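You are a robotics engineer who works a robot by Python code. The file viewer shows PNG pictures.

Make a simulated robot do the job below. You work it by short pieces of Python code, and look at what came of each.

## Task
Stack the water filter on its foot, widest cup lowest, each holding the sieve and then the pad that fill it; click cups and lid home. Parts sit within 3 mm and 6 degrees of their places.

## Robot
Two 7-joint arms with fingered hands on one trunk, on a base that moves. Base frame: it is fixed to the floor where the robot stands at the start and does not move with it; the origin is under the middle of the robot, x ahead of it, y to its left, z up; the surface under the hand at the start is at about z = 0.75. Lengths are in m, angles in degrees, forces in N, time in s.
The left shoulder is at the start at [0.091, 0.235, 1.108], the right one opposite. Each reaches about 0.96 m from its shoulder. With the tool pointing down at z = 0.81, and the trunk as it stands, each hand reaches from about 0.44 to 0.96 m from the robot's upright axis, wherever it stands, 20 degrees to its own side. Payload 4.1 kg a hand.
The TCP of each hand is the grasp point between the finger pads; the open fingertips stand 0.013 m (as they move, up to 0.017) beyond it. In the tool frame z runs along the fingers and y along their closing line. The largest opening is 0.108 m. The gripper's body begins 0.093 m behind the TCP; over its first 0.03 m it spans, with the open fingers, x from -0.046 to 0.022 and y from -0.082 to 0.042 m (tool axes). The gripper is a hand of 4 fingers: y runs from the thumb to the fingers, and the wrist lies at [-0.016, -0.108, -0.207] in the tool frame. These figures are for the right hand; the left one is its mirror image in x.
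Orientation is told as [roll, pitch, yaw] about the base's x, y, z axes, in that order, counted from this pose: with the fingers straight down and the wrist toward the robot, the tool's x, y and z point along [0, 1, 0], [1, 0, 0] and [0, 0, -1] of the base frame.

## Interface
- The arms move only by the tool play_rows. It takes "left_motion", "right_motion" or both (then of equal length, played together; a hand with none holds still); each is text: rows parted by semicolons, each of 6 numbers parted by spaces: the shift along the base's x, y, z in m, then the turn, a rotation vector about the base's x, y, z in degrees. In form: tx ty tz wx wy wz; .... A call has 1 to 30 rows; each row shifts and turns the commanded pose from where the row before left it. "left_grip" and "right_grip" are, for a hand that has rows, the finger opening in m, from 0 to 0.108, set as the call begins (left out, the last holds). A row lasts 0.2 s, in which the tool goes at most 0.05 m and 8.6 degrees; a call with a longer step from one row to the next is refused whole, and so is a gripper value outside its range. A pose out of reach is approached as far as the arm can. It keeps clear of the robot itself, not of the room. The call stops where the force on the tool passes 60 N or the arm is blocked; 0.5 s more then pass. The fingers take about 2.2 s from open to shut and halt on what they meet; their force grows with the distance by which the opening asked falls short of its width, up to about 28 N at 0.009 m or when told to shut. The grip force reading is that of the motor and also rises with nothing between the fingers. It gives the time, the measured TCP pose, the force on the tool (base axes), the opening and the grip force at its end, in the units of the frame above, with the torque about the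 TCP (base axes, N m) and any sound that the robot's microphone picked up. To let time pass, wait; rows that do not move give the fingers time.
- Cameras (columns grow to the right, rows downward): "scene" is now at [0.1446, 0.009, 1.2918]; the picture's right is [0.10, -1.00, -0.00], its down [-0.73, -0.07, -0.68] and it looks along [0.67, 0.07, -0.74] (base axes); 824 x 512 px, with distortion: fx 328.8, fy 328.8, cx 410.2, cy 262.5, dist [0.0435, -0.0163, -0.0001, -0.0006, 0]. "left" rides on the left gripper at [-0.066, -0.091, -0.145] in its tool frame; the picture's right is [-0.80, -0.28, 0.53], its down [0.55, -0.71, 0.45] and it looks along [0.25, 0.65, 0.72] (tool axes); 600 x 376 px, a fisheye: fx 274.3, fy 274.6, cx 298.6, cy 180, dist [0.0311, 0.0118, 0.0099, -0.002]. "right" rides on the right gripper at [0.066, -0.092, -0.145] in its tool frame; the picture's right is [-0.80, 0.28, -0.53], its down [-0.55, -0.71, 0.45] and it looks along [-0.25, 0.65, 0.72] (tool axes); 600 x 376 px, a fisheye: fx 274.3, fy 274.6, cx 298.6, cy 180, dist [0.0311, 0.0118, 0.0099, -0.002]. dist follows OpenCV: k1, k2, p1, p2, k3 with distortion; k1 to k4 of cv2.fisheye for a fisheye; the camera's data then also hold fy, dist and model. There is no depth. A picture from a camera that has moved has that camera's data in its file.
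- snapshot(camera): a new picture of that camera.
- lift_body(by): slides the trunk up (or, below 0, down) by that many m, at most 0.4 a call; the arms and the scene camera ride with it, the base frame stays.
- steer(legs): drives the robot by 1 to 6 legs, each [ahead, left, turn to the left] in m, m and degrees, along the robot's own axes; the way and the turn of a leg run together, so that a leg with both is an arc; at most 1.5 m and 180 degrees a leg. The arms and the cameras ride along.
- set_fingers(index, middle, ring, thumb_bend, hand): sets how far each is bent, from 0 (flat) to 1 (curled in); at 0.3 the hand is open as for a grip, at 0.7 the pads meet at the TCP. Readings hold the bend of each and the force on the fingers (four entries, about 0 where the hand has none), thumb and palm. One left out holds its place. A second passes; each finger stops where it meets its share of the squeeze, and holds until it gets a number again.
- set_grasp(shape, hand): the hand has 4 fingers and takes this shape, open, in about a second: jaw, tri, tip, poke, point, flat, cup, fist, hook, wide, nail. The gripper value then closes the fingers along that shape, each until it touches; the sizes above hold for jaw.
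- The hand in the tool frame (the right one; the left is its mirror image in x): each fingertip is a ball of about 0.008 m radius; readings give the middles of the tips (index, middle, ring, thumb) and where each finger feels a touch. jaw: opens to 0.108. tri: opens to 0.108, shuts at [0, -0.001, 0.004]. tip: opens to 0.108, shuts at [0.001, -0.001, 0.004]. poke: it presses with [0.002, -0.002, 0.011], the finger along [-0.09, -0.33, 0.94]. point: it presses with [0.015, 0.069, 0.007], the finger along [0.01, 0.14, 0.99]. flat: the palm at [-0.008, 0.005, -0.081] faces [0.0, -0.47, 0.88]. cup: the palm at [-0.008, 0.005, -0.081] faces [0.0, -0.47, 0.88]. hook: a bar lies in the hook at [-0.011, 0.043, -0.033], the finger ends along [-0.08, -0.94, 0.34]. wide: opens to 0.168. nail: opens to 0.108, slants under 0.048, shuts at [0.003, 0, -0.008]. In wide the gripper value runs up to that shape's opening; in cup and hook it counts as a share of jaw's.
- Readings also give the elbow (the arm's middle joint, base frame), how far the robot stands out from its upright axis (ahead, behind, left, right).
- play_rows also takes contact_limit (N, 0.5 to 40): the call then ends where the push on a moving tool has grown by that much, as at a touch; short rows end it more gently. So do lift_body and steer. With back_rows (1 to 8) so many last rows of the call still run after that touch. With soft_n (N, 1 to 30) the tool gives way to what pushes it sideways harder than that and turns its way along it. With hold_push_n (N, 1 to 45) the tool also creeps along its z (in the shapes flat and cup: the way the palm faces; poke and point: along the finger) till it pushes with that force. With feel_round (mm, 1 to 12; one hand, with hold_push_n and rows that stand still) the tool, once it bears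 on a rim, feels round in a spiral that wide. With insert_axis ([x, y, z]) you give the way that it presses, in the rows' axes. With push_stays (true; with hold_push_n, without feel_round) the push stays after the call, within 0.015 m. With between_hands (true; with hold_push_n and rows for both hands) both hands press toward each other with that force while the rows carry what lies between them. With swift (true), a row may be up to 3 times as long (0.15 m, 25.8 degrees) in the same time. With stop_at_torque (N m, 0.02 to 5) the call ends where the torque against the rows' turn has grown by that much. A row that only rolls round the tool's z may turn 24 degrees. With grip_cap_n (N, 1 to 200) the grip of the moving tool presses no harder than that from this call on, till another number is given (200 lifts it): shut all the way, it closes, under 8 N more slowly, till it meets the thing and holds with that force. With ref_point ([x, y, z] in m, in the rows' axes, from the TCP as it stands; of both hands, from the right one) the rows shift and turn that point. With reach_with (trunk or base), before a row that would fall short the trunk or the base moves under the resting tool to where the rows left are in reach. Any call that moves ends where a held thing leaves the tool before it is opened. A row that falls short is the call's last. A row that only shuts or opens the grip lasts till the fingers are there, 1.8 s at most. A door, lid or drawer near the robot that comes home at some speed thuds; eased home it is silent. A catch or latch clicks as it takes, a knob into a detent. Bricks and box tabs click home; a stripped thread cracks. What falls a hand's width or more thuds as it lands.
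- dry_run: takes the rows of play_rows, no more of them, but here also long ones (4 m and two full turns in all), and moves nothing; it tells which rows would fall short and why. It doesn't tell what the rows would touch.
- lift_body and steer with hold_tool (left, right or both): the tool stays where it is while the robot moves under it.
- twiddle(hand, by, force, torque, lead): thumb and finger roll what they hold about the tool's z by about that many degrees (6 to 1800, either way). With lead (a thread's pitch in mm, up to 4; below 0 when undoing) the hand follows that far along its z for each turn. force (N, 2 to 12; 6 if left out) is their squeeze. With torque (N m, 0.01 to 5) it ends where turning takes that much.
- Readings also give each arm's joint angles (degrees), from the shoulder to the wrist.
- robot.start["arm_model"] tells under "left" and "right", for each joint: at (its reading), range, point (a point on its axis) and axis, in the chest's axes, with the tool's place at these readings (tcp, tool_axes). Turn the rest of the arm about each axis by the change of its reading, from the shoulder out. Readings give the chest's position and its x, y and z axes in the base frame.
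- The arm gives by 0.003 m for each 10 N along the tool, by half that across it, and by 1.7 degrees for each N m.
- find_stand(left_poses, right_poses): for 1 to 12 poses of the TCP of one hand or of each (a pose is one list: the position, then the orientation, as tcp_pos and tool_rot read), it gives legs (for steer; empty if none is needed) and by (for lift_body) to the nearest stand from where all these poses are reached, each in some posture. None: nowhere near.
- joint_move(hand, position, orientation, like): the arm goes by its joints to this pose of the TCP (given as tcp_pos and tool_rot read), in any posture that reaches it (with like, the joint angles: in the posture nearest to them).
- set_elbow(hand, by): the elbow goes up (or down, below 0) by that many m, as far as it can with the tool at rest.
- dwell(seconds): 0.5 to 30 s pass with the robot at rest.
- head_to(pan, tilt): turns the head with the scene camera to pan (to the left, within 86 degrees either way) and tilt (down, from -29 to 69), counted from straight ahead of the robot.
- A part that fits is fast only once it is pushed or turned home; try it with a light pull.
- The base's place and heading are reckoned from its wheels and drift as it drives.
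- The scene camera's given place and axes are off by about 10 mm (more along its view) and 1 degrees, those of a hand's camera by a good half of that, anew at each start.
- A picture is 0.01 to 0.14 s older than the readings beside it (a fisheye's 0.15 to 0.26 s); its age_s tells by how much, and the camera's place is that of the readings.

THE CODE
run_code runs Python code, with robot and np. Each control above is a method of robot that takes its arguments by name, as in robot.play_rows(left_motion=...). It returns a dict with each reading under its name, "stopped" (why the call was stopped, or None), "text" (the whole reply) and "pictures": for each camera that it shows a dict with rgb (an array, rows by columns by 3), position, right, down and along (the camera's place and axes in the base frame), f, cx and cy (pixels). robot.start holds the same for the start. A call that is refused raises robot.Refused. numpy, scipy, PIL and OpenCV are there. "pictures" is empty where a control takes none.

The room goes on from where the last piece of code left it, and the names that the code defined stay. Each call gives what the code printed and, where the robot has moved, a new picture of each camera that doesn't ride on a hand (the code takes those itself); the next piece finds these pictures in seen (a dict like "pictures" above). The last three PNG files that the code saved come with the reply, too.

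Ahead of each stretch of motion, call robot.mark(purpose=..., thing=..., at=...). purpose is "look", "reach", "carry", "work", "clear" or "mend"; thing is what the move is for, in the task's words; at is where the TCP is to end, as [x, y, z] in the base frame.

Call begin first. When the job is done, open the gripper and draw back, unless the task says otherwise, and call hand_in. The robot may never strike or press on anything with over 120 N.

Request:
begin()

```text
The code runs in /workdir/runs/start0.
time: 0.0
left_tcp_pos: [0.5746, 0.2544, 1.0947]
left_tool_rot: [0.0, 0.1, 0.0]
left_force: [-0.2, 0.9, -0.4]
left_moment: [0.04, 0.0, 0.0]
left_finger_gap: 0.1079
left_finger_force: 0.1
left_shape: jaw
left_bend: [0.3, 0.3, 0.3, 0.3]
left_finger forces: [0.0, 0.1, 0.0, 0.0, 0.0, 0.0]
left_fingertips: [[-0.0098, 0.0604, 0.0035], [0.0095, 0.062, 0.0038], [0.0283, 0.0616, 0.0003], [0.0067, -0.0614, 0.0021]]
left_joint angles: [73.0, 74.2, -38.8, 130.4, 76.7, -95.7, 69.4]
left_elbow: [0.312, 0.5446, 1.1601]
right_tcp_pos: [0.6278, -0.2234, 0.9993]
right_tool_rot: [0.0, 0.1, -0.1]
right_force: [0.9, -0.3, 0.6]
right_moment: [0.03, 0.03, -0.02]
right_finger_gap: 0.1075
right_finger_force: 0.1
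right_shape: jaw
right_bend: [0.3, 0.3, 0.3, 0.3]
right_finger forces: [0.1, 0.0, 0.0, 0.0, 0.0, 0.0]
right_fingertips: [[0.0093, 0.0611, 0.0036], [-0.0094, 0.0627, 0.0043], [-0.028, 0.0619, 0.0002], [-0.0064, -0.0606, 0.0023]]
right_joint angles: [67.0, 63.5, -37.7, 105.4, -115.6, 90.3, -131.3]
right_elbow: [0.3561, -0.5109, 1.0994]
trunk travel left (down, up): [-0.6, 0.34]
robot x, y, heading: [-0.0004, -0.0018, -0.1]
stands out: [0.709, 0.289, 0.617, 0.594]
chest position: [0.0056, -0.0013, 1.0933]
chest axes: [[1.0, 0.0, -0.004], [0.0, 1.0, -0.0001], [0.004, 0.0001, 1.0]]
head pan, tilt: [5.7, 47.1]
at 0 s; pictures: scene
```

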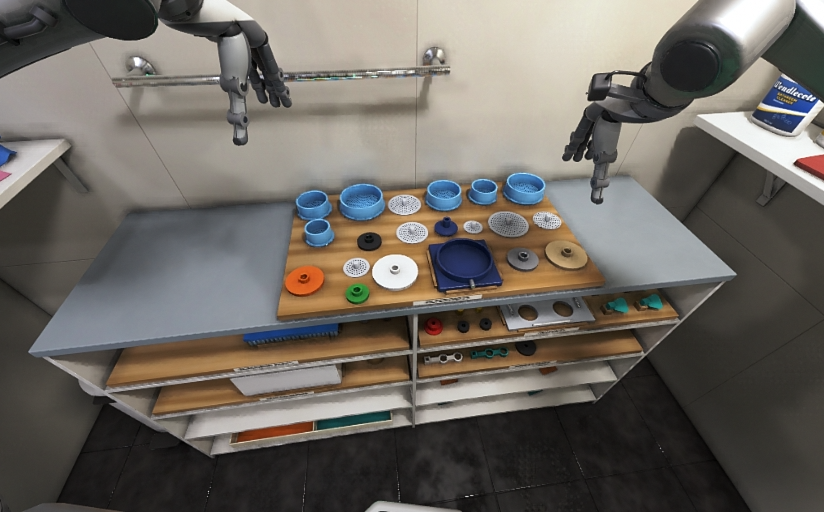

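```python
from PIL import Image
import cv2, json
print(robot.start.keys())
s=robot.snapshot(camera="scene")
print(s.keys())
p=s['pictures']['scene']
print({k:v for k,v in p.items() if k!='rgb'})
im=Image.fromarray(p['rgb'])
im.crop((260,150,620,330)).resize((1800,900),Image.LANCZOS).save('sc.png')
for c in ['left','right']:
    q=robot.snapshot(camera=c)['pictures'][c]
    print({k:v for k,v in q.items() if k!='rgb'})
    Image.fromarray(q['rgb']).resize((1200,752),Image.LANCZOS).save(c+'.png')
print(robot.start['arm_model'])
```

```text
dict_keys(['stopped', 'text', 'time', 'left_tcp_pos', 'left_tool_rot', 'left_force', 'left_moment', 'left_finger_gap', 'left_finger_force', 'left_shape', 'left_bend', 'left_finger forces', 'left_fingertips', 'left_joint angles', 'left_elbow', 'right_tcp_pos', 'right_tool_rot', 'right_force', 'right_moment', 'right_finger_gap', 'right_finger_force', 'right_shape', 'right_bend', 'right_finger forces', 'right_fingertips', 'right_joint angles', 'right_elbow', 'trunk travel left (down, up)', 'robot x, y, heading', 'stands out', 'chest position', 'chest axes', 'head pan, tilt', 'pictures', 'arm_model'])
dict_keys(['stopped', 'text', 'taken', 'pictures'])
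{'position': array([0.1446, 0.009 , 1.2918]), 'right': array([ 9.860e-02, -9.951e-01, -3.000e-04]), 'down': array([-0.732 , -0.0723, -0.6774]), 'along': array([ 0.6741,  0.067 , -0.7356]), 'f': 328.8, 'cx': 410.2, 'cy': 262.5, 'fy': 328.8, 'dist': array([ 0.0435, -0.0163, -0.0001, -0.0006,  0.    ]), 'model': 'radial', 'age_s': 0.026}
{'position': array([0.4819, 0.1887, 1.2382]), 'right': array([-0.2829, -0.7981, -0.532 ]), 'down': array([-0.7061,  0.5487, -0.4478]), 'along': array([ 0.6493,  0.2489, -0.7187]), 'f': 274.3, 'cx': 298.6, 'cy': 180.0, 'fy': 274.6, 'dist': array([ 0.0311,  0.0118,  0.0099, -0.002 ]), 'model': 'fisheye', 'age_s': 0.204}
{'position': array([ 0.5363, -0.1578,  1.1435]), 'right': array([ 0.2848, -0.7975,  0.5318]), 'down': array([-0.7057, -0.55  , -0.4466]), 'along': array([ 0.6486, -0.2481, -0.7195]), 'f': 274.3, 'cx': 298.6, 'cy': 180.0, 'fy': 274.6, 'dist': array([ 0.0311,  0.0118,  0.0099, -0.002 ]), 'model': 'fisheye', 'age_s': 0.245}
{'left': {'at': [72.96, 74.21, -38.81, 130.4, 76.74, -95.72, 69.36], 'range': [[-66.0, 170.0], [-23.0, 147.0], [-147.0, 147.0], [2.0, 144.0], [-164.0, 164.0], [-115.0, 115.0], [-172.0, 172.0]], 'point': [[0.0656, 0.1656, 0.0006], [0.0863, 0.2346, 0.0154], [0.146, 0.3321, 0.0266], [0.3084, 0.5437, 0.0675], [0.3588, 0.4555, 0.1102], [0.4563, 0.2694, 0.2128], [0.4897, 0.2695, 0.1691]], 'axis': [[0.0012, -0.9553, -0.2956], [0.2893, -0.2826, 0.9146], [-0.52, -0.8486, -0.0977], [0.4449, -0.1714, -0.879], [-0.2182, 0.9312, -0.292], [-0.7434, -0.3525, -0.5684], [-0.6074, -0.0002, 0.7944]], 'slides': [False, False, False, False, False, False, False], 'tcp': [0.566, 0.2533, 0.0066], 'tool_axes': [[-0.0001, 1.0, 0.0002], [1.0, 0.0001, 0.007], [0.007, 0.0002, -1.0]]}, 'right': {'at': [67.03, 63.52, -37.68, 105.37, -115.62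, 90.34, -131.29], 'range': [[-66.0, 170.0], [-23.0, 147.0], [-147.0, 147.0], [2.0, 144.0], [-164.0, 164.0], [-115.0, 115.0], [-172.0, 172.0]], 'point': [[0.0656, -0.1658, 0.0006], [0.0855, -0.2354, 0.0133], [0.1586, -0.3239, 0.0086], [0.3516, -0.5126, 0.0105], [0.4318, -0.4519, 0.0555], [0.5097, -0.2402, 0.1168], [0.5431, -0.2402, 0.0731]], 'axis': [[-0.0012, -0.9554, 0.2954], [-0.3867, -0.272, -0.8812], [0.6359, -0.7706, -0.0412], [-0.2922, -0.2898, 0.9114], [0.5202, 0.7515, 0.4057], [-0.5973, 0.6597, -0.4561], [0.6073, 0.0006, -0.7945]], 'slides': [False, False, False, False, False, False, False], 'tcp': [0.6193, -0.2239, -0.0894], 'tool_axes': [[-0.0006, 1.0, 0.0003], [1.0, 0.0006, 0.0069], [0.0069, 0.0003, -1.0]]}}
at 0 s; pictures: sc.png, left.png, right.png
```

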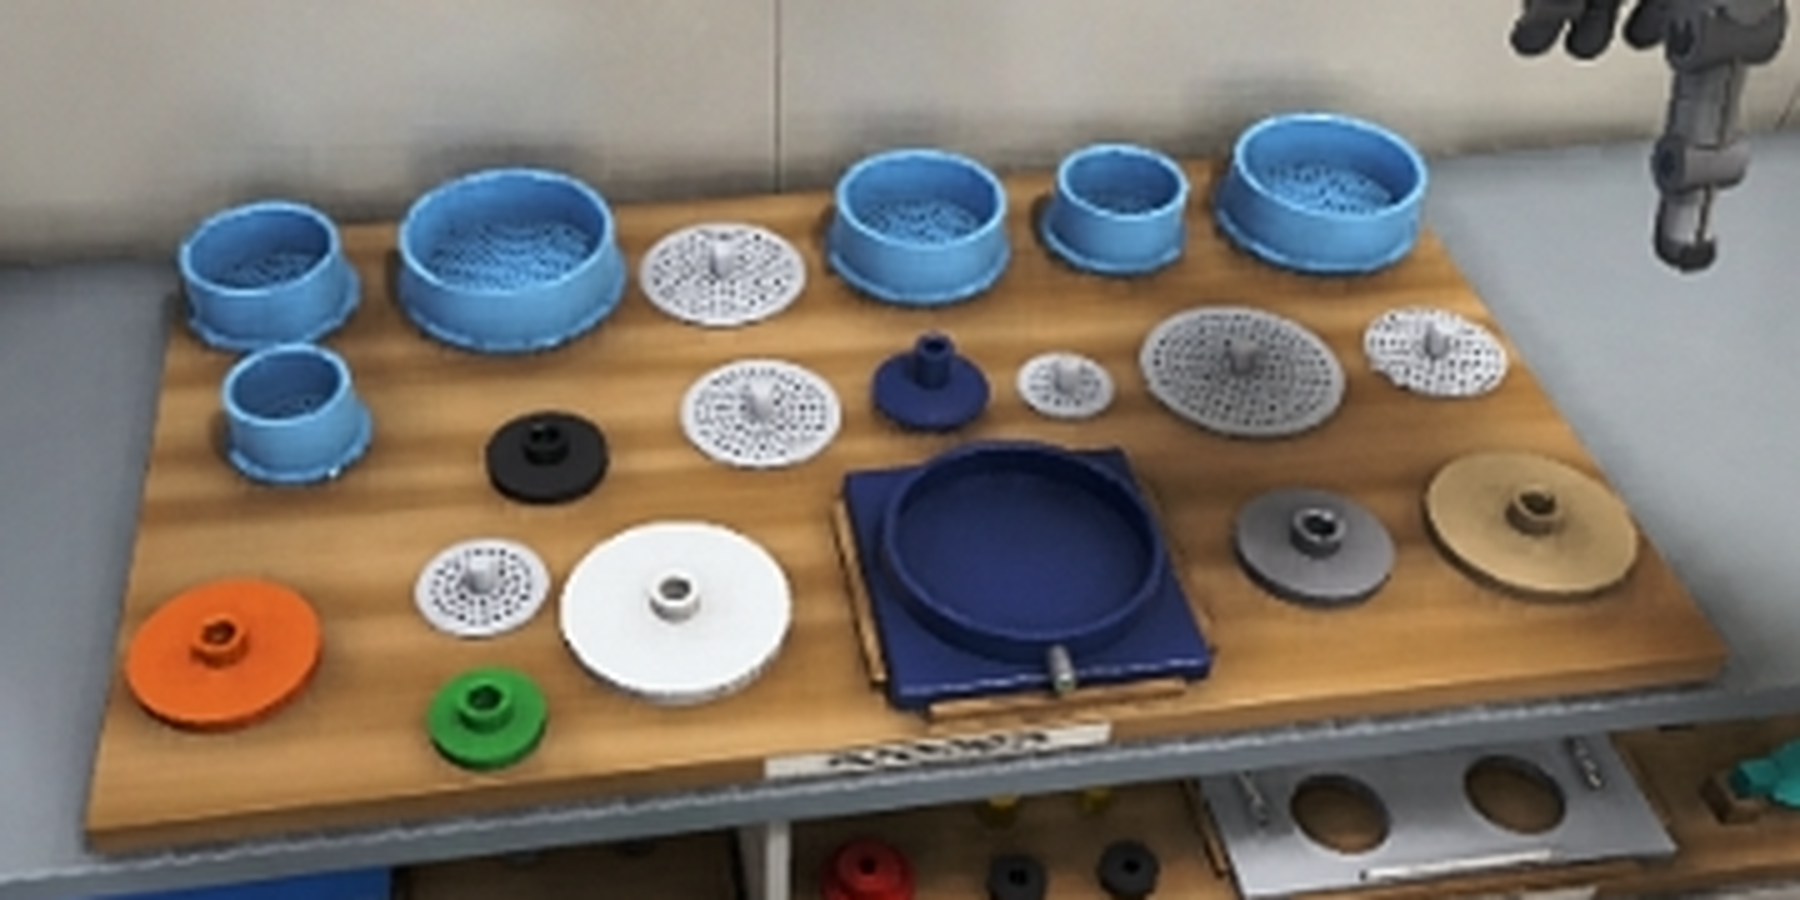

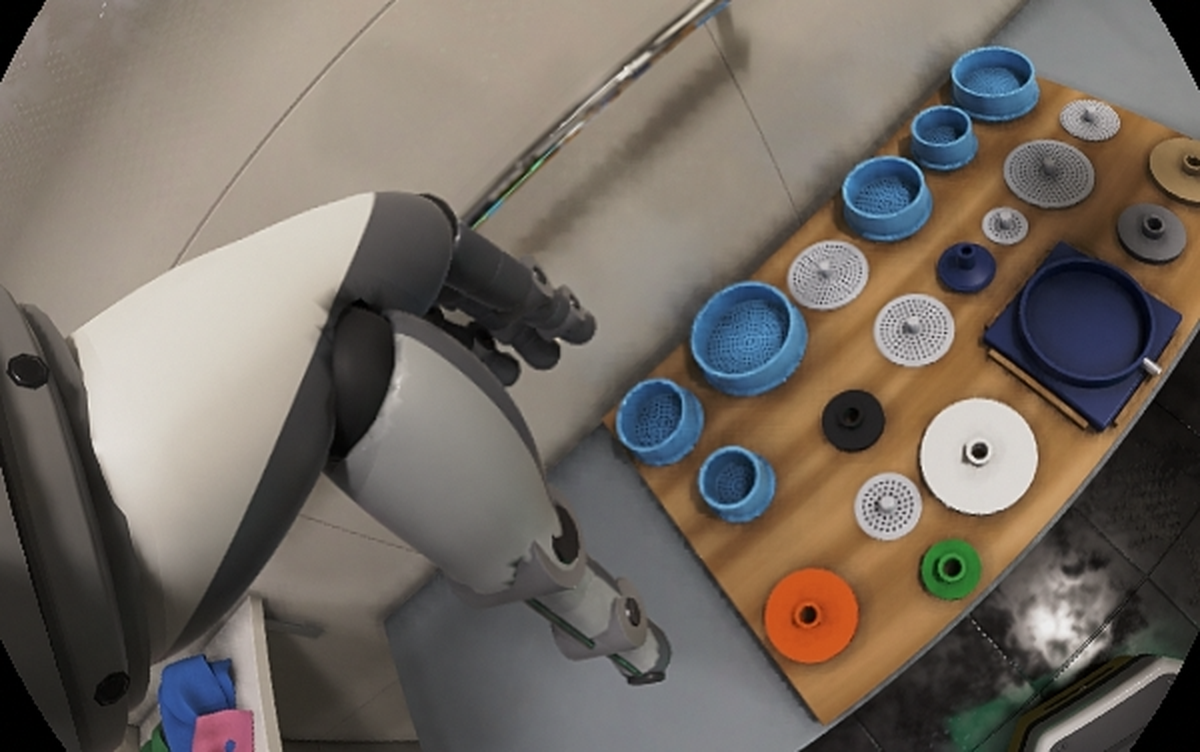

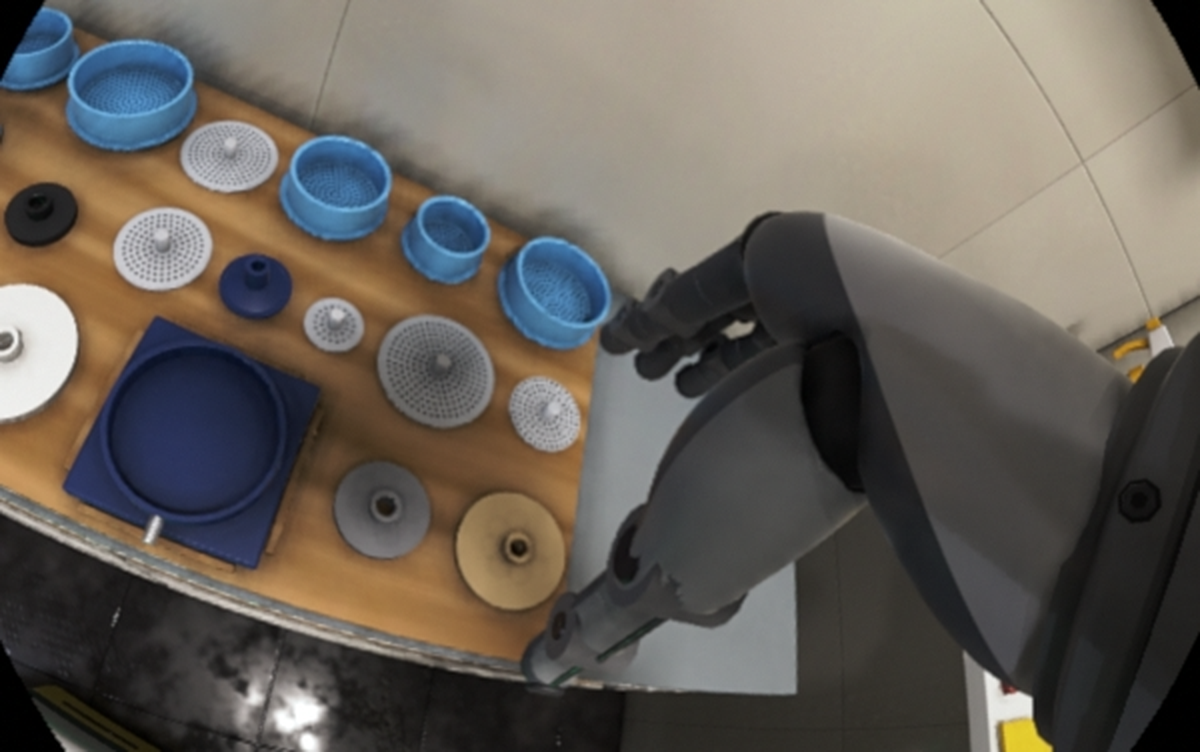

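```python
import pickle, time
from scipy.spatial.transform import Rotation as Rot
from scipy.optimize import least_squares
def snap(c,n=1):
    acc=None
    for i in range(n):
        q=robot.snapshot(camera=c)['pictures'][c]
        a=q['rgb'].astype(np.float32)
        acc=a if acc is None else acc+a
    q=dict(q); q['img']=acc/n; q['cam']=c
    return q
t0=time.time()
P0={c:snap(c,6) for c in ['scene','left','right']}
print(time.time()-t0)
pickle.dump(P0,open('P0.pkl','wb'))
def camR(q):
    R=np.array([q['right'],q['down'],q['along']],float).T
    U,_,Vt=np.linalg.svd(R); return U@Vt
def projc(q,Xc):
    Xc=np.atleast_2d(Xc); d=q['dist']
    if q['model']=='fisheye':
        r=np.hypot(Xc[:,0],Xc[:,1])+1e-12; th=np.arctan2(r,Xc[:,2])
        td=th*(1+d[0]*th**2+d[1]*th**4+d[2]*th**6+d[3]*th**8)
        u=td*Xc[:,0]/r; v=td*Xc[:,1]/r
    else:
        x=Xc[:,0]/Xc[:,2]; y=Xc[:,1]/Xc[:,2]; r2=x*x+y*y
        k=1+d[0]*r2+d[1]*r2**2+d[4]*r2**3
        u=x*k+2*d[2]*x*y+d[3]*(r2+2*x*x); v=y*k+d[2]*(r2+2*y*y)+2*d[3]*x*y
    return np.stack([q['f']*u+q['cx'],q['fy']*v+q['cy']],1)
CORR={'scene':np.zeros(6),'left':np.zeros(6),'right':np.zeros(6)}
def campose(q,corr=None):
    if corr is None: corr=CORR[q['cam']]
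    R=camR(q); return R@Rot.from_rotvec(corr[3:]).as_matrix(), np.array(q['position'])+R@corr[:3]
def proj(q,X,corr=None):
    R,t=campose(q,corr); return projc(q,(np.atleast_2d(X)-t)@R)
def rays(q,uv,corr=None):
    uv=np.atleast_2d(np.array(uv,float)); K=np.array([[q['f'],0,q['cx']],[0,q['fy'],q['cy']],[0,0,1]])
    if q['model']=='fisheye':
        u=(uv[:,0]-q['cx'])/q['f']; v=(uv[:,1]-q['cy'])/q['fy']; td=np.hypot(u,v)+1e-12; th=td.copy(); d=q['dist']
        for i in range(20): th=td/(1+d[0]*th**2+d[1]*th**4+d[2]*th**6+d[3]*th**8)
        D=np.stack([np.sin(th)*u/td,np.sin(th)*v/td,np.cos(th)],1)
    else:
        n=cv2.undistortPoints(uv.reshape(-1,1,2),K,np.array(q['dist'])).reshape(-1,2)
        D=np.c_[n,np.ones(len(n))]; D/=np.linalg.norm(D,axis=1)[:,None]
    R,t=campose(q,corr); return t,D@R.T
def onz(q,uv,z,corr=None):
    t,D=rays(q,uv,corr); return t+D*((z-t[2])/D[:,2])[:,None]
def ortho(q,z,x0,x1,y0,y1,res=0.0005):
    xs=np.arange(x1,x0,-res); ys=np.arange(y1,y0,-res)
    Xg,Yg=np.meshgrid(xs,ys,indexing='ij')
    uv=proj(q,np.c_[Xg.ravel(),Yg.ravel(),np.full(Xg.size,z)]).astype(np.float32)
    return cv2.remap(q['img'],uv[:,0].reshape(Xg.shape),uv[:,1].reshape(Xg.shape),cv2.INTER_CUBIC).clip(0,255).astype(np.uint8)
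def crop(q,box,s):
    x0,y0,x1,y1=box
    return cv2.resize(q['img'][y0:y1,x0:x1],None,fx=s,fy=s,interpolation=cv2.INTER_CUBIC).clip(0,255).astype(np.uint8)
def save(a,n): Image.fromarray(np.asarray(a).clip(0,255).astype(np.uint8)).save(n)
for c in P0: save(ortho(P0[c],0.76,0.45,0.9,-0.35,0.45),'o_'+c+'.png')
```

```text
20.804707527160645
at 0 s; pictures: o_scene.png, o_left.png, o_right.png
```

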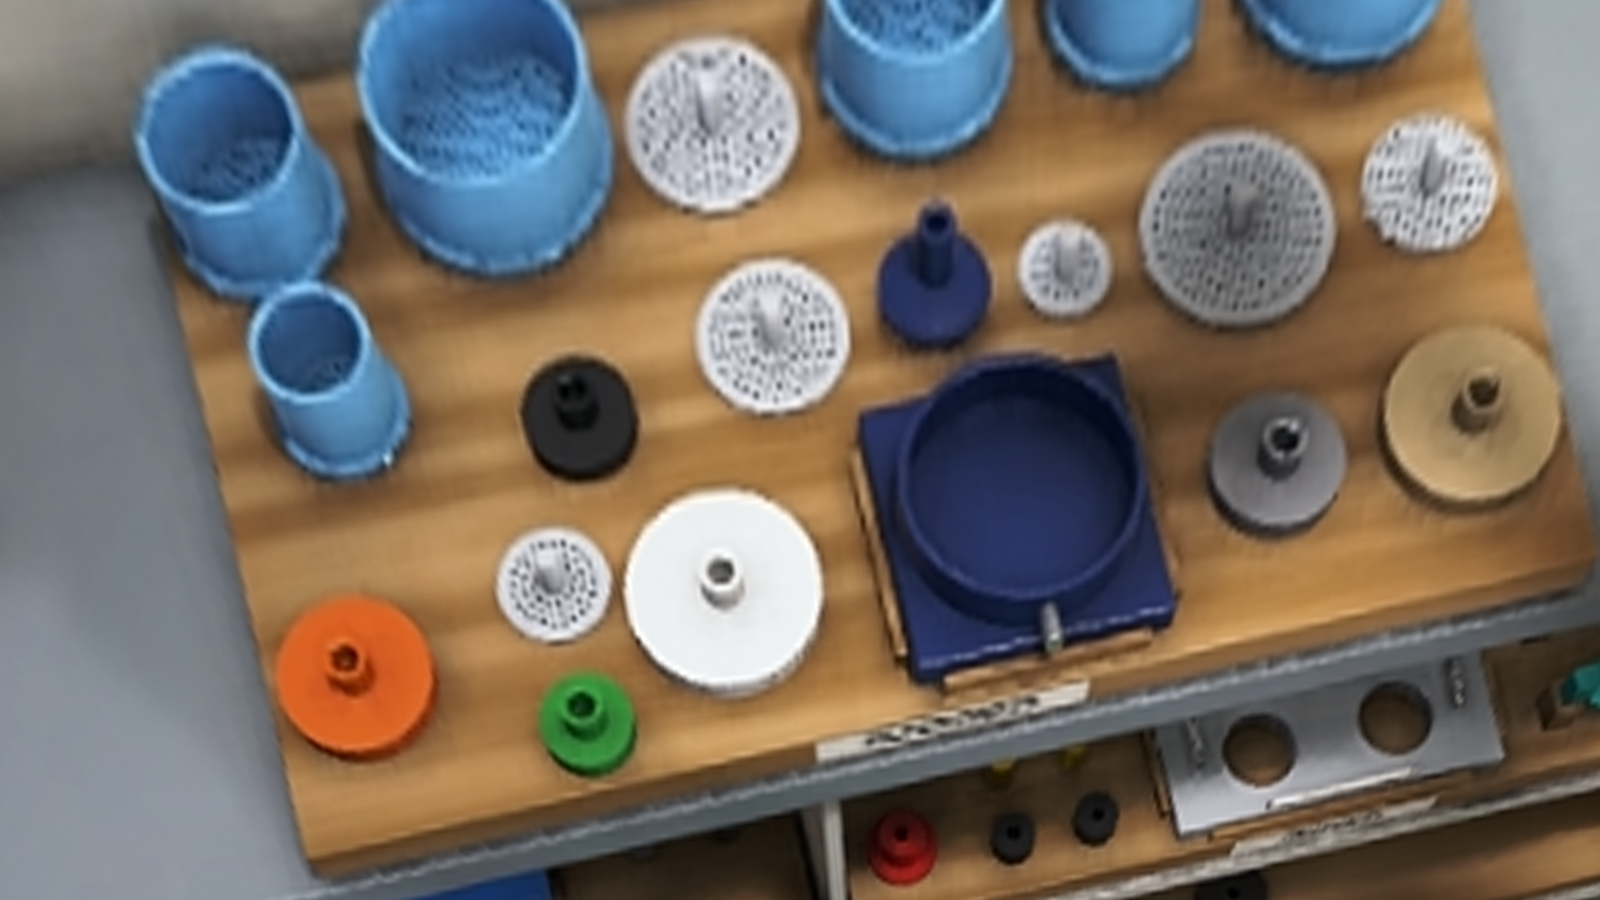

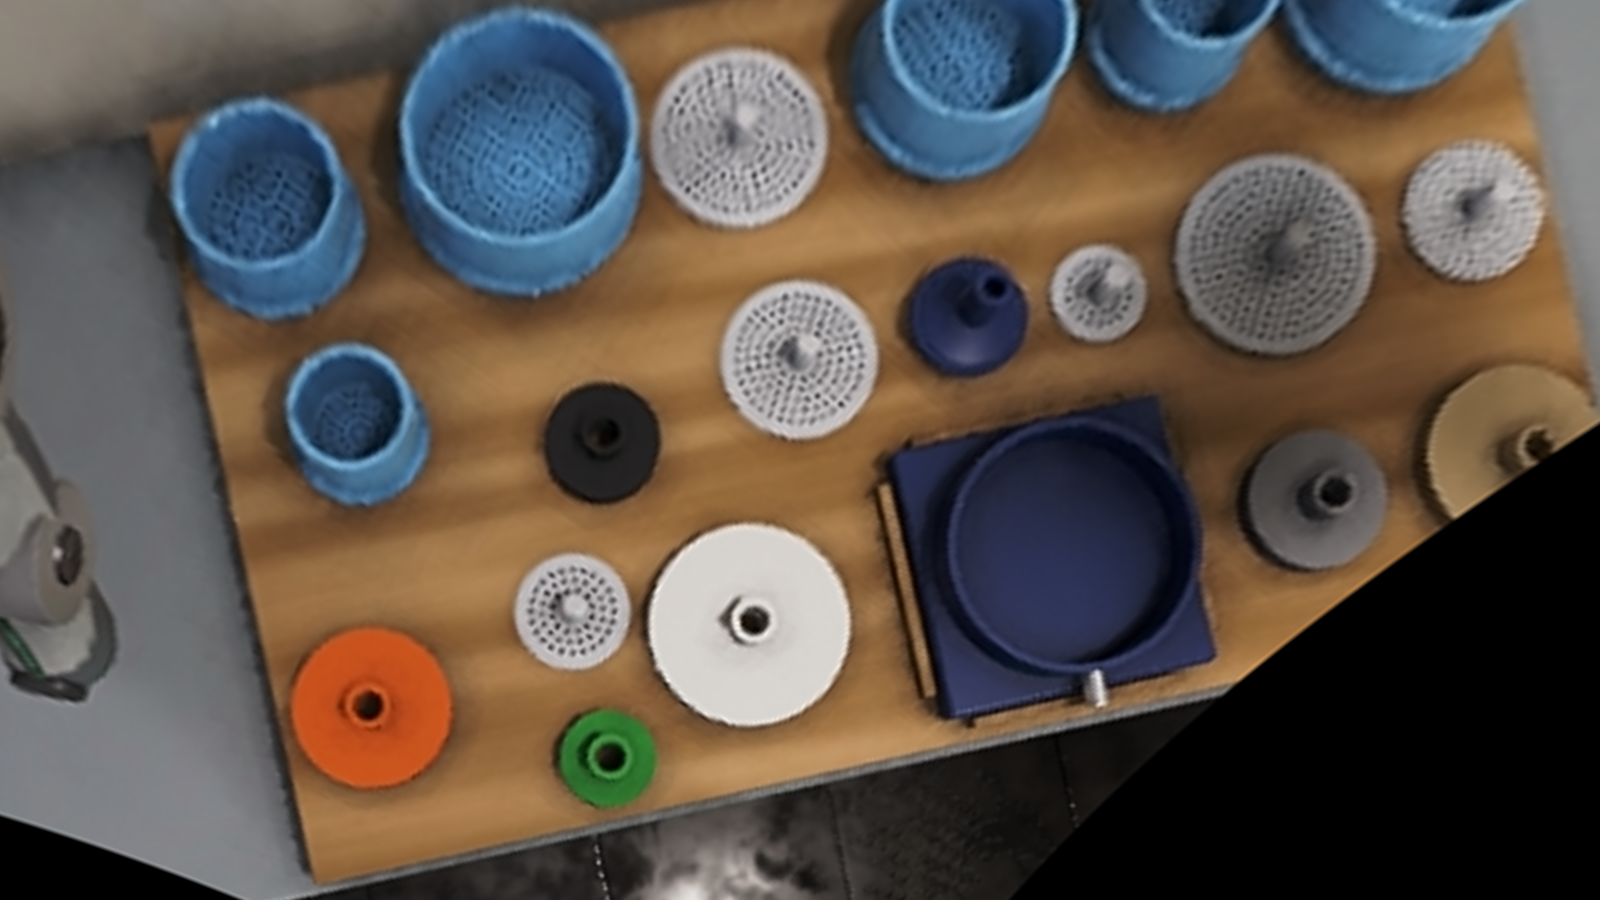

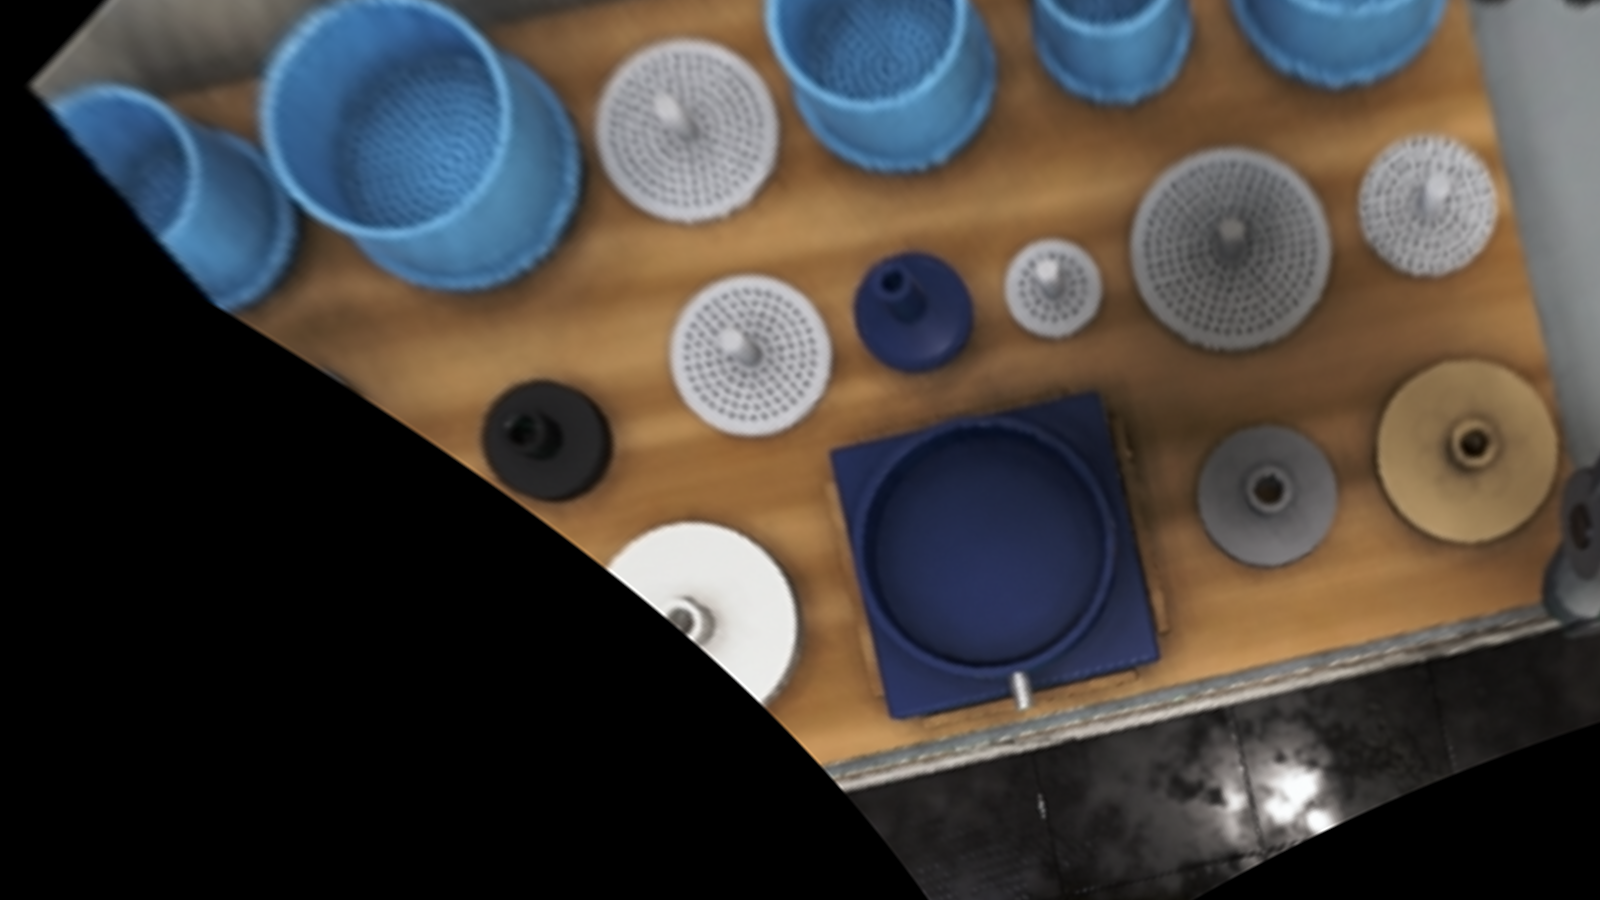

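```python
from scipy.ndimage import map_coordinates, gaussian_filter1d
def o2w(c,r): return np.array([0.9-r*0.0005,0.45-c*0.0005])
# approx centres in ortho (z=.76) for scene,left,right ; radius px
A={
's_a':((713,124),(740,137),(688,131),88),
's_b':((773,336),(799,359),(751,355),79),
's_c':((1065,269),(1098,293),(1053,288),48),
's_d':((1237,227),(1276,254),(1231,248),100),
's_e':((1429,183),(1473,211),(1428,206),69),
's_f':((554,585),(572,611),None,57),
'p_white':((724,588),(749,624),None,100),
'p_orange':((356,674),(372,707),None,79),
'p_green':((588,720),(608,758),None,48),
'p_black':((580,414),(602,441),(546,440),58),
'p_grey':((1278,459),(1316,500),(1268,496),69),
'p_tan':((1472,413),None,(1467,451),90),
}
cams=['scene','left','right']
def edge_pts(q,c,z,r,w=0.004,n=72,corr=None,pol=None,angs=None,sig=1.5):
    a=np.linspace(0,2*np.pi,n,endpoint=False) if angs is None else np.radians(angs)
    rs=np.linspace(r-w,r+w,41)
    out=[];st=[]
    H,W=q['img'].shape[:2]
    for t in a:
        X=np.c_[c[0]+rs*np.cos(t),c[1]+rs*np.sin(t),np.full(len(rs),z)]
        uv=proj(q,X,corr)
        if uv.min()<1 or uv[:,0].max()>W-2 or uv[:,1].max()>H-2: continue
        v=np.stack([map_coordinates(q['img'][...,k],[uv[:,1],uv[:,0]],order=1) for k in range(3)],1)
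        g=gaussian_filter1d(v,sig*2,axis=0,order=1,mode='nearest')
        m=np.linalg.norm(g,axis=1) if pol is None else np.maximum(g@np.array(pol,float),0)
        i=np.argmax(m)
        if i<2 or i>len(rs)-3: continue
        lo=m>0.6*m[i]; j0=i;j1=i
        while j0>0 and lo[j0-1]: j0-=1
        while j1<len(rs)-1 and lo[j1+1]: j1+=1
        ww=m[j0:j1+1]-0.6*m[i]; ii=(np.arange(j0,j1+1)*ww).sum()/(ww.sum()+1e-9)
        out.append([np.interp(ii,np.arange(len(rs)),uv[:,0]),np.interp(ii,np.arange(len(rs)),uv[:,1])]); st.append(m[i])
    return np.array(out),np.array(st)
def fitcirc(P,r0=None):
    c=P.mean(0); r=np.linalg.norm(P-c,axis=1).mean()
    f=lambda v:(np.linalg.norm(P-v[:2],axis=1)-v[2])/0.0005
    s=least_squares(f,[*c,r],loss='cauchy'); return s.x, np.median(np.abs(s.fun))*0.0005
E={}
for k,v in A.items():
    for i,c in enumerate(cams):
        if v[i] is None: continue
        pol=[0,0,-1] if k[0]=='s' else None
        pol=[0.5,0,-1] if k[0]=='s' else None
        e,st=edge_pts(P0[c],o2w(*v[i]),0.76,v[3]*0.0005,w=0.003,pol=pol)
        E[k,c]=e
        x,res=fitcirc(onz(P0[c],e,0.76)[:,:2]); print(k,c,len(e),x.round(4),round(res*1000,2))
```

```text
s_a scene 72 [0.8383 0.094  0.0433] 0.2
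s_a left 72 [0.8314 0.0806 0.0442] 0.15
s_a right 72 [0.8346 0.1063 0.0451] 0.12
s_b scene 72 [0.7321 0.0637 0.0384] 0.18
s_b left 72 [0.7205 0.0506 0.0392] 0.13
s_b right 72 [0.7224 0.0749 0.04  ] 0.13
s_c scene 72 [ 0.7659 -0.0823  0.0232] 0.2
s_c left 72 [ 0.7536 -0.0991  0.0238] 0.19
s_c right 72 [ 0.7561 -0.0763  0.0242] 0.11
s_d scene 72 [ 0.7865 -0.1685  0.0489] 0.26
s_d left 72 [ 0.7732 -0.1876  0.0497] 0.25
s_d right 72 [ 0.7758 -0.1651  0.0501] 0.18
s_e scene 72 [ 0.8086 -0.2644  0.0337] 0.3
s_e left 72 [ 0.795  -0.2863  0.0344] 0.26
s_e right 72 [ 0.7973 -0.2636  0.0347] 0.19
s_f scene 72 [0.608  0.1732 0.0282] 0.2
s_f left 72 [0.5944 0.1639 0.0289] 0.11
p_white scene 72 [0.6062 0.0884 0.0492] 0.23
p_white left 72 [0.5879 0.0755 0.0503] 0.18
p_orange scene 72 [0.5632 0.273  0.0388] 0.18
p_orange left 72 [0.5463 0.2645 0.0396] 0.13
p_green scene 72 [0.5401 0.1568 0.0236] 0.18
p_green left 72 [0.5207 0.1463 0.0242] 0.21
p_black scene 72 [0.6918 0.1603 0.03  ] 0.7
p_black left 72 [0.6787 0.1493 0.0302] 0.31
p_black right 67 [0.6797 0.1769 0.031 ] 0.29
p_grey scene 72 [ 0.6711 -0.1889  0.0336] 0.33
p_grey left 72 [ 0.6507 -0.2086  0.0344] 0.21
p_grey right 72 [ 0.6525 -0.1836  0.0345] 0.14
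p_tan scene 72 [ 0.6935 -0.2859  0.0438] 0.25
p_tan right 72 [ 0.6747 -0.2834  0.0451] 0.16
at 0 s; pictures: none, as the robot has not moved
```

```python
names=list(A.keys())
def unpack(v):
    corr={c:v[6*i:6*i+6] for i,c in enumerate(cams)}
    zs,zp=v[18:20]; ob={k:v[20+3*i:23+3*i] for i,k in enumerate(names)}
    return corr,zs,zp,ob
def res(v):
    corr,zs,zp,ob=unpack(v); r=[]
    for (k,c),e in E.items():
        if k=='p_black': continue
        P=onz(P0[c],e,zs if k[0]=='s' else zp,corr[c])[:,:2]
        d=(np.linalg.norm(P-ob[k][:2],axis=1)-ob[k][2])/0.0004
        r.append(np.sign(d)*np.sqrt(np.log1p(d*d))*(0.4 if k[0]=='s' else 0.15))
    for c in cams:
        s=1 if c=='scene' else 0.6
        r.append(corr[c][:3]/(0.007*s)); r.append(corr[c][3:]/np.radians(0.7*s))
    r.append((ob['p_black']-[0.68,0.16,0.029])/0.01)
    return np.concatenate(r)
v0=np.r_[np.zeros(18),0.785,0.79,np.concatenate([np.r_[o2w(*A[k][0])+[-0.028,0],A[k][3]*0.00048] for k in names])]
def res0(v):
    corr,zs,zp,ob=unpack(v); r=[]
    for (k,c),e in E.items():
        P=onz(P0[c],e,zs if k[0]=='s' else zp,corr[c])[:,:2]
        r.append((np.linalg.norm(P-ob[k][:2],axis=1)-ob[k][2])/0.0004*0.3)
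    for c in cams:
        s=1 if c=='scene' else 0.6
        r.append(corr[c][:3]/(0.007*s)); r.append(corr[c][3:]/np.radians(0.7*s))
    return np.concatenate(r)
s0=least_squares(res0,v0,x_scale=0.01)
s1=least_squares(res,s0.x,x_scale=0.01)
corr,zs,zp,ob=unpack(s1.x)
for c in cams: print(c,(corr[c][:3]*1000).round(1),np.degrees(corr[c][3:]).round(2))
print(zs,zp)
for k in ob: print(k,ob[k].round(4),'dia',round(ob[k][2]*2000,1))
cov=np.linalg.inv(s1.jac.T@s1.jac); print(np.sqrt(np.diag(cov))[18:26])
for c in cams: CORR[c]=corr[c].copy()
for c in P0: save(ortho(P0[c],zs,0.48,0.98,-0.35,0.40),'o_'+c+'.png')
```

```text
scene [ 0.8  1.6 -2.9] [0.37 0.16 0.39]
left [ 3.2 -2.3  2.2] [-0.29 -0.04 -0.09]
right [-2.2 -2.1 -2.9] [-0.36  0.21 -0.32]
0.7885529974689189 0.7934045417329175
s_a [0.809  0.0863 0.0414] dia 82.8
s_b [0.706  0.0578 0.0368] dia 73.5
s_c [ 0.7373 -0.0817  0.0223] dia 44.5
s_d [ 0.7559 -0.1641  0.0465] dia 93.0
s_e [ 0.7763 -0.2557  0.0322] dia 64.4
s_f [0.5879 0.1632 0.027 ] dia 54.0
p_white [0.5811 0.0816 0.0466] dia 93.2
p_orange [0.5419 0.2563 0.0367] dia 73.5
p_green [0.5189 0.1466 0.0223] dia 44.6
p_black [0.68  0.16  0.029] dia 58.0
p_grey [ 0.6402 -0.1806  0.0317] dia 63.5
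p_tan [ 0.6607 -0.2724  0.0414] dia 82.9
[0.00606867 0.00600757 0.00557672 0.00337281 0.0005478  0.00444678
 0.00308464 0.00048352]
at 0 s; pictures: o_scene.png, o_left.png, o_right.png
```

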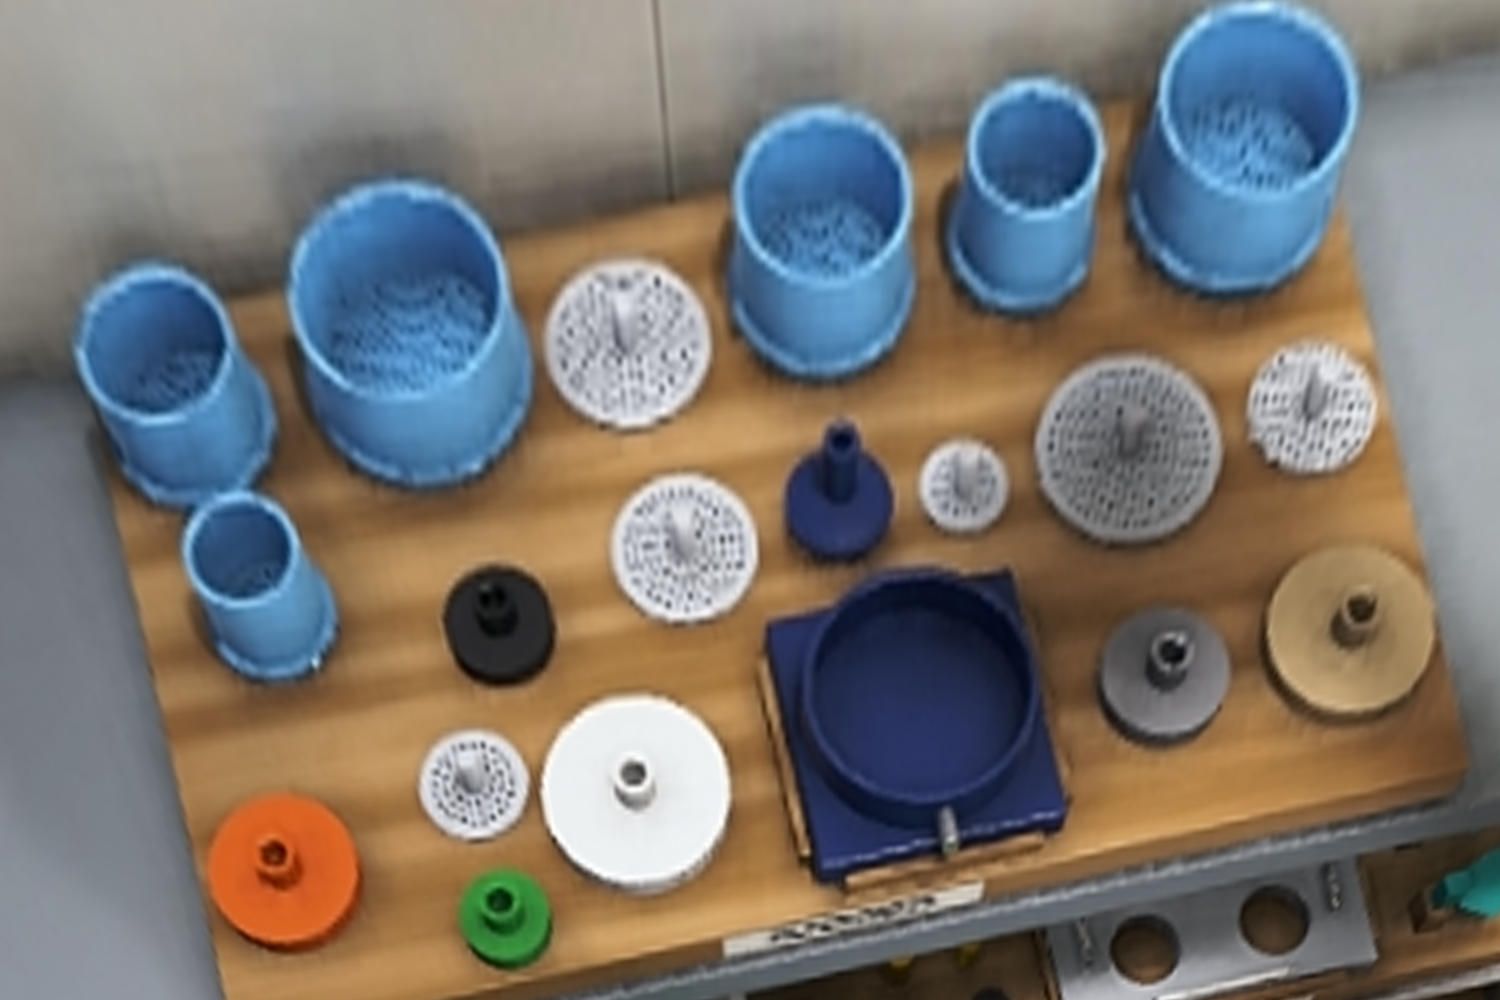

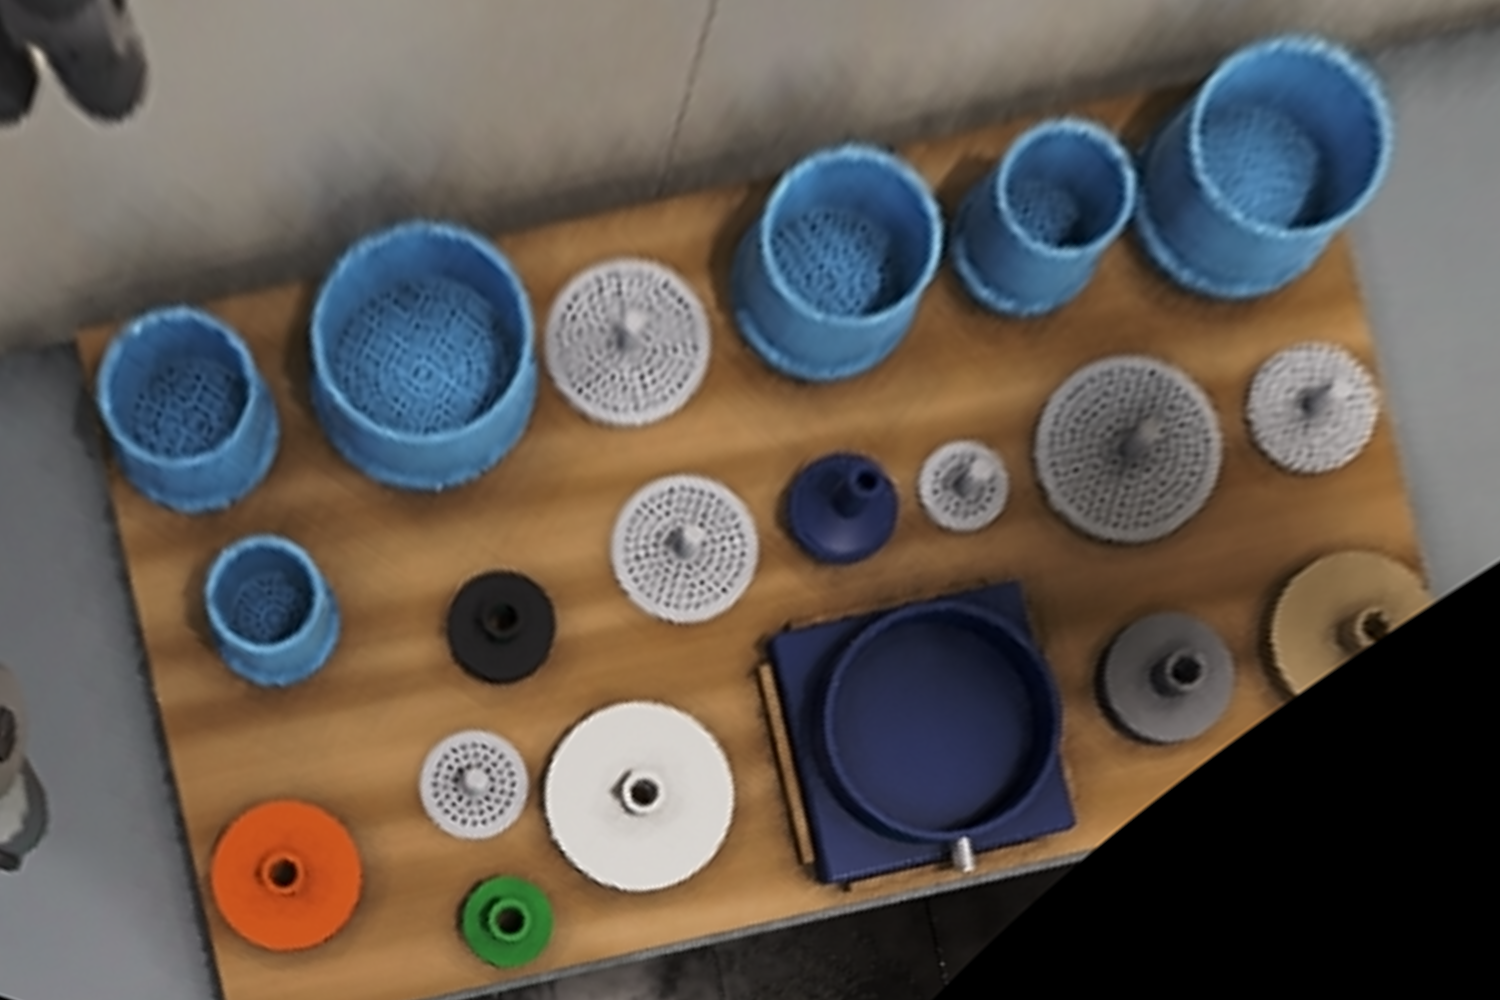

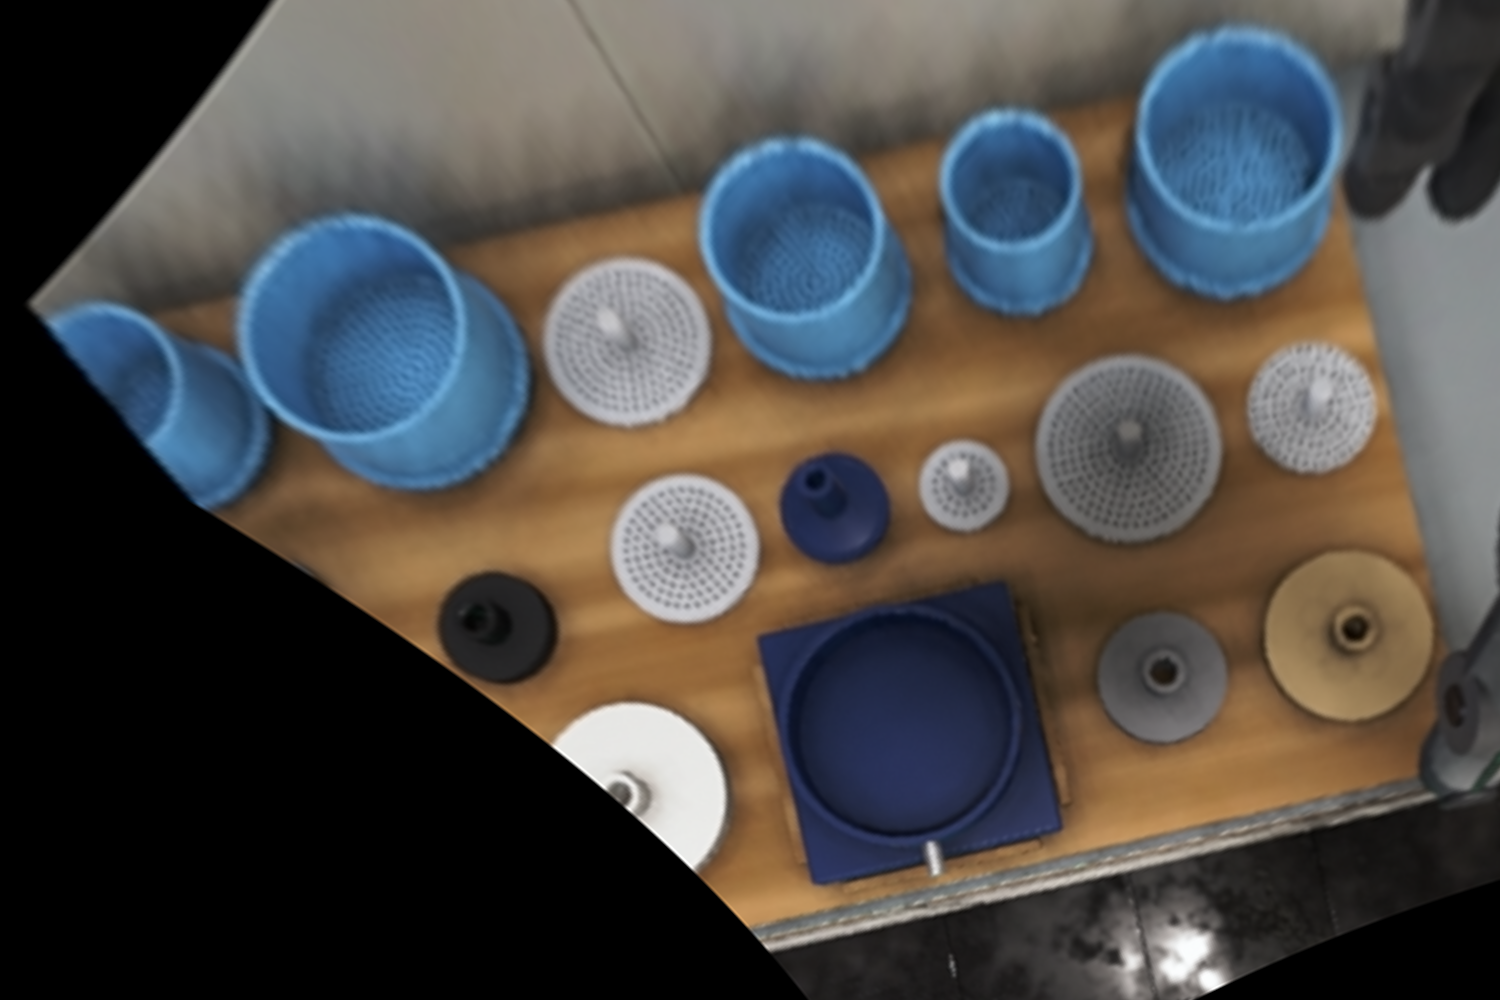

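```python
def view(q,X,size=0.08,n=500,up=(0,0,1)):
    # virtual pinhole centred on X, with world up
    R,t=campose(q); a=np.array(X)-t; D=np.linalg.norm(a); a/=D
    r=np.cross(a,up); r/=np.linalg.norm(r); d=np.cross(a,r)
    g=np.linspace(-size,size,n); U,V=np.meshgrid(g,g)
    W=np.array(X)+U.reshape(-1,1)*r+V.reshape(-1,1)*d
    uv=proj(q,W).astype(np.float32)
    return cv2.remap(q['img'],uv[:,0].reshape(n,n),uv[:,1].reshape(n,n),cv2.INTER_CUBIC).clip(0,255).astype(np.uint8)
def gam(a,g=0.6): return (255*(a/255.)**g).astype(np.uint8)
rows=[]
for X,sz in [((0.796,0.189,0.80),0.07),((0.673,0.263,0.80),0.05)]:
    rows.append(np.hstack([view(P0[c],X,sz) for c in cams]))
save(np.vstack(rows),'a.png')
rows=[]
for X,sz in [((0.725,-0.02,0.80),0.04),((0.615,-0.06,0.80),0.1)]:
    rows.append(np.hstack([gam(view(P0[c],X,sz)) for c in cams]))
save(np.vstack(rows),'b.png')
rows=[]
for X,sz in [((0.706,0.0578,0.795),0.045),((0.64,-0.18,0.80),0.045)]:
    rows.append(np.hstack([view(P0[c],X,sz) for c in cams]))
save(np.vstack(rows),'c.png')
```

```text
at 0 s; pictures: a.png, b.png, c.png
```

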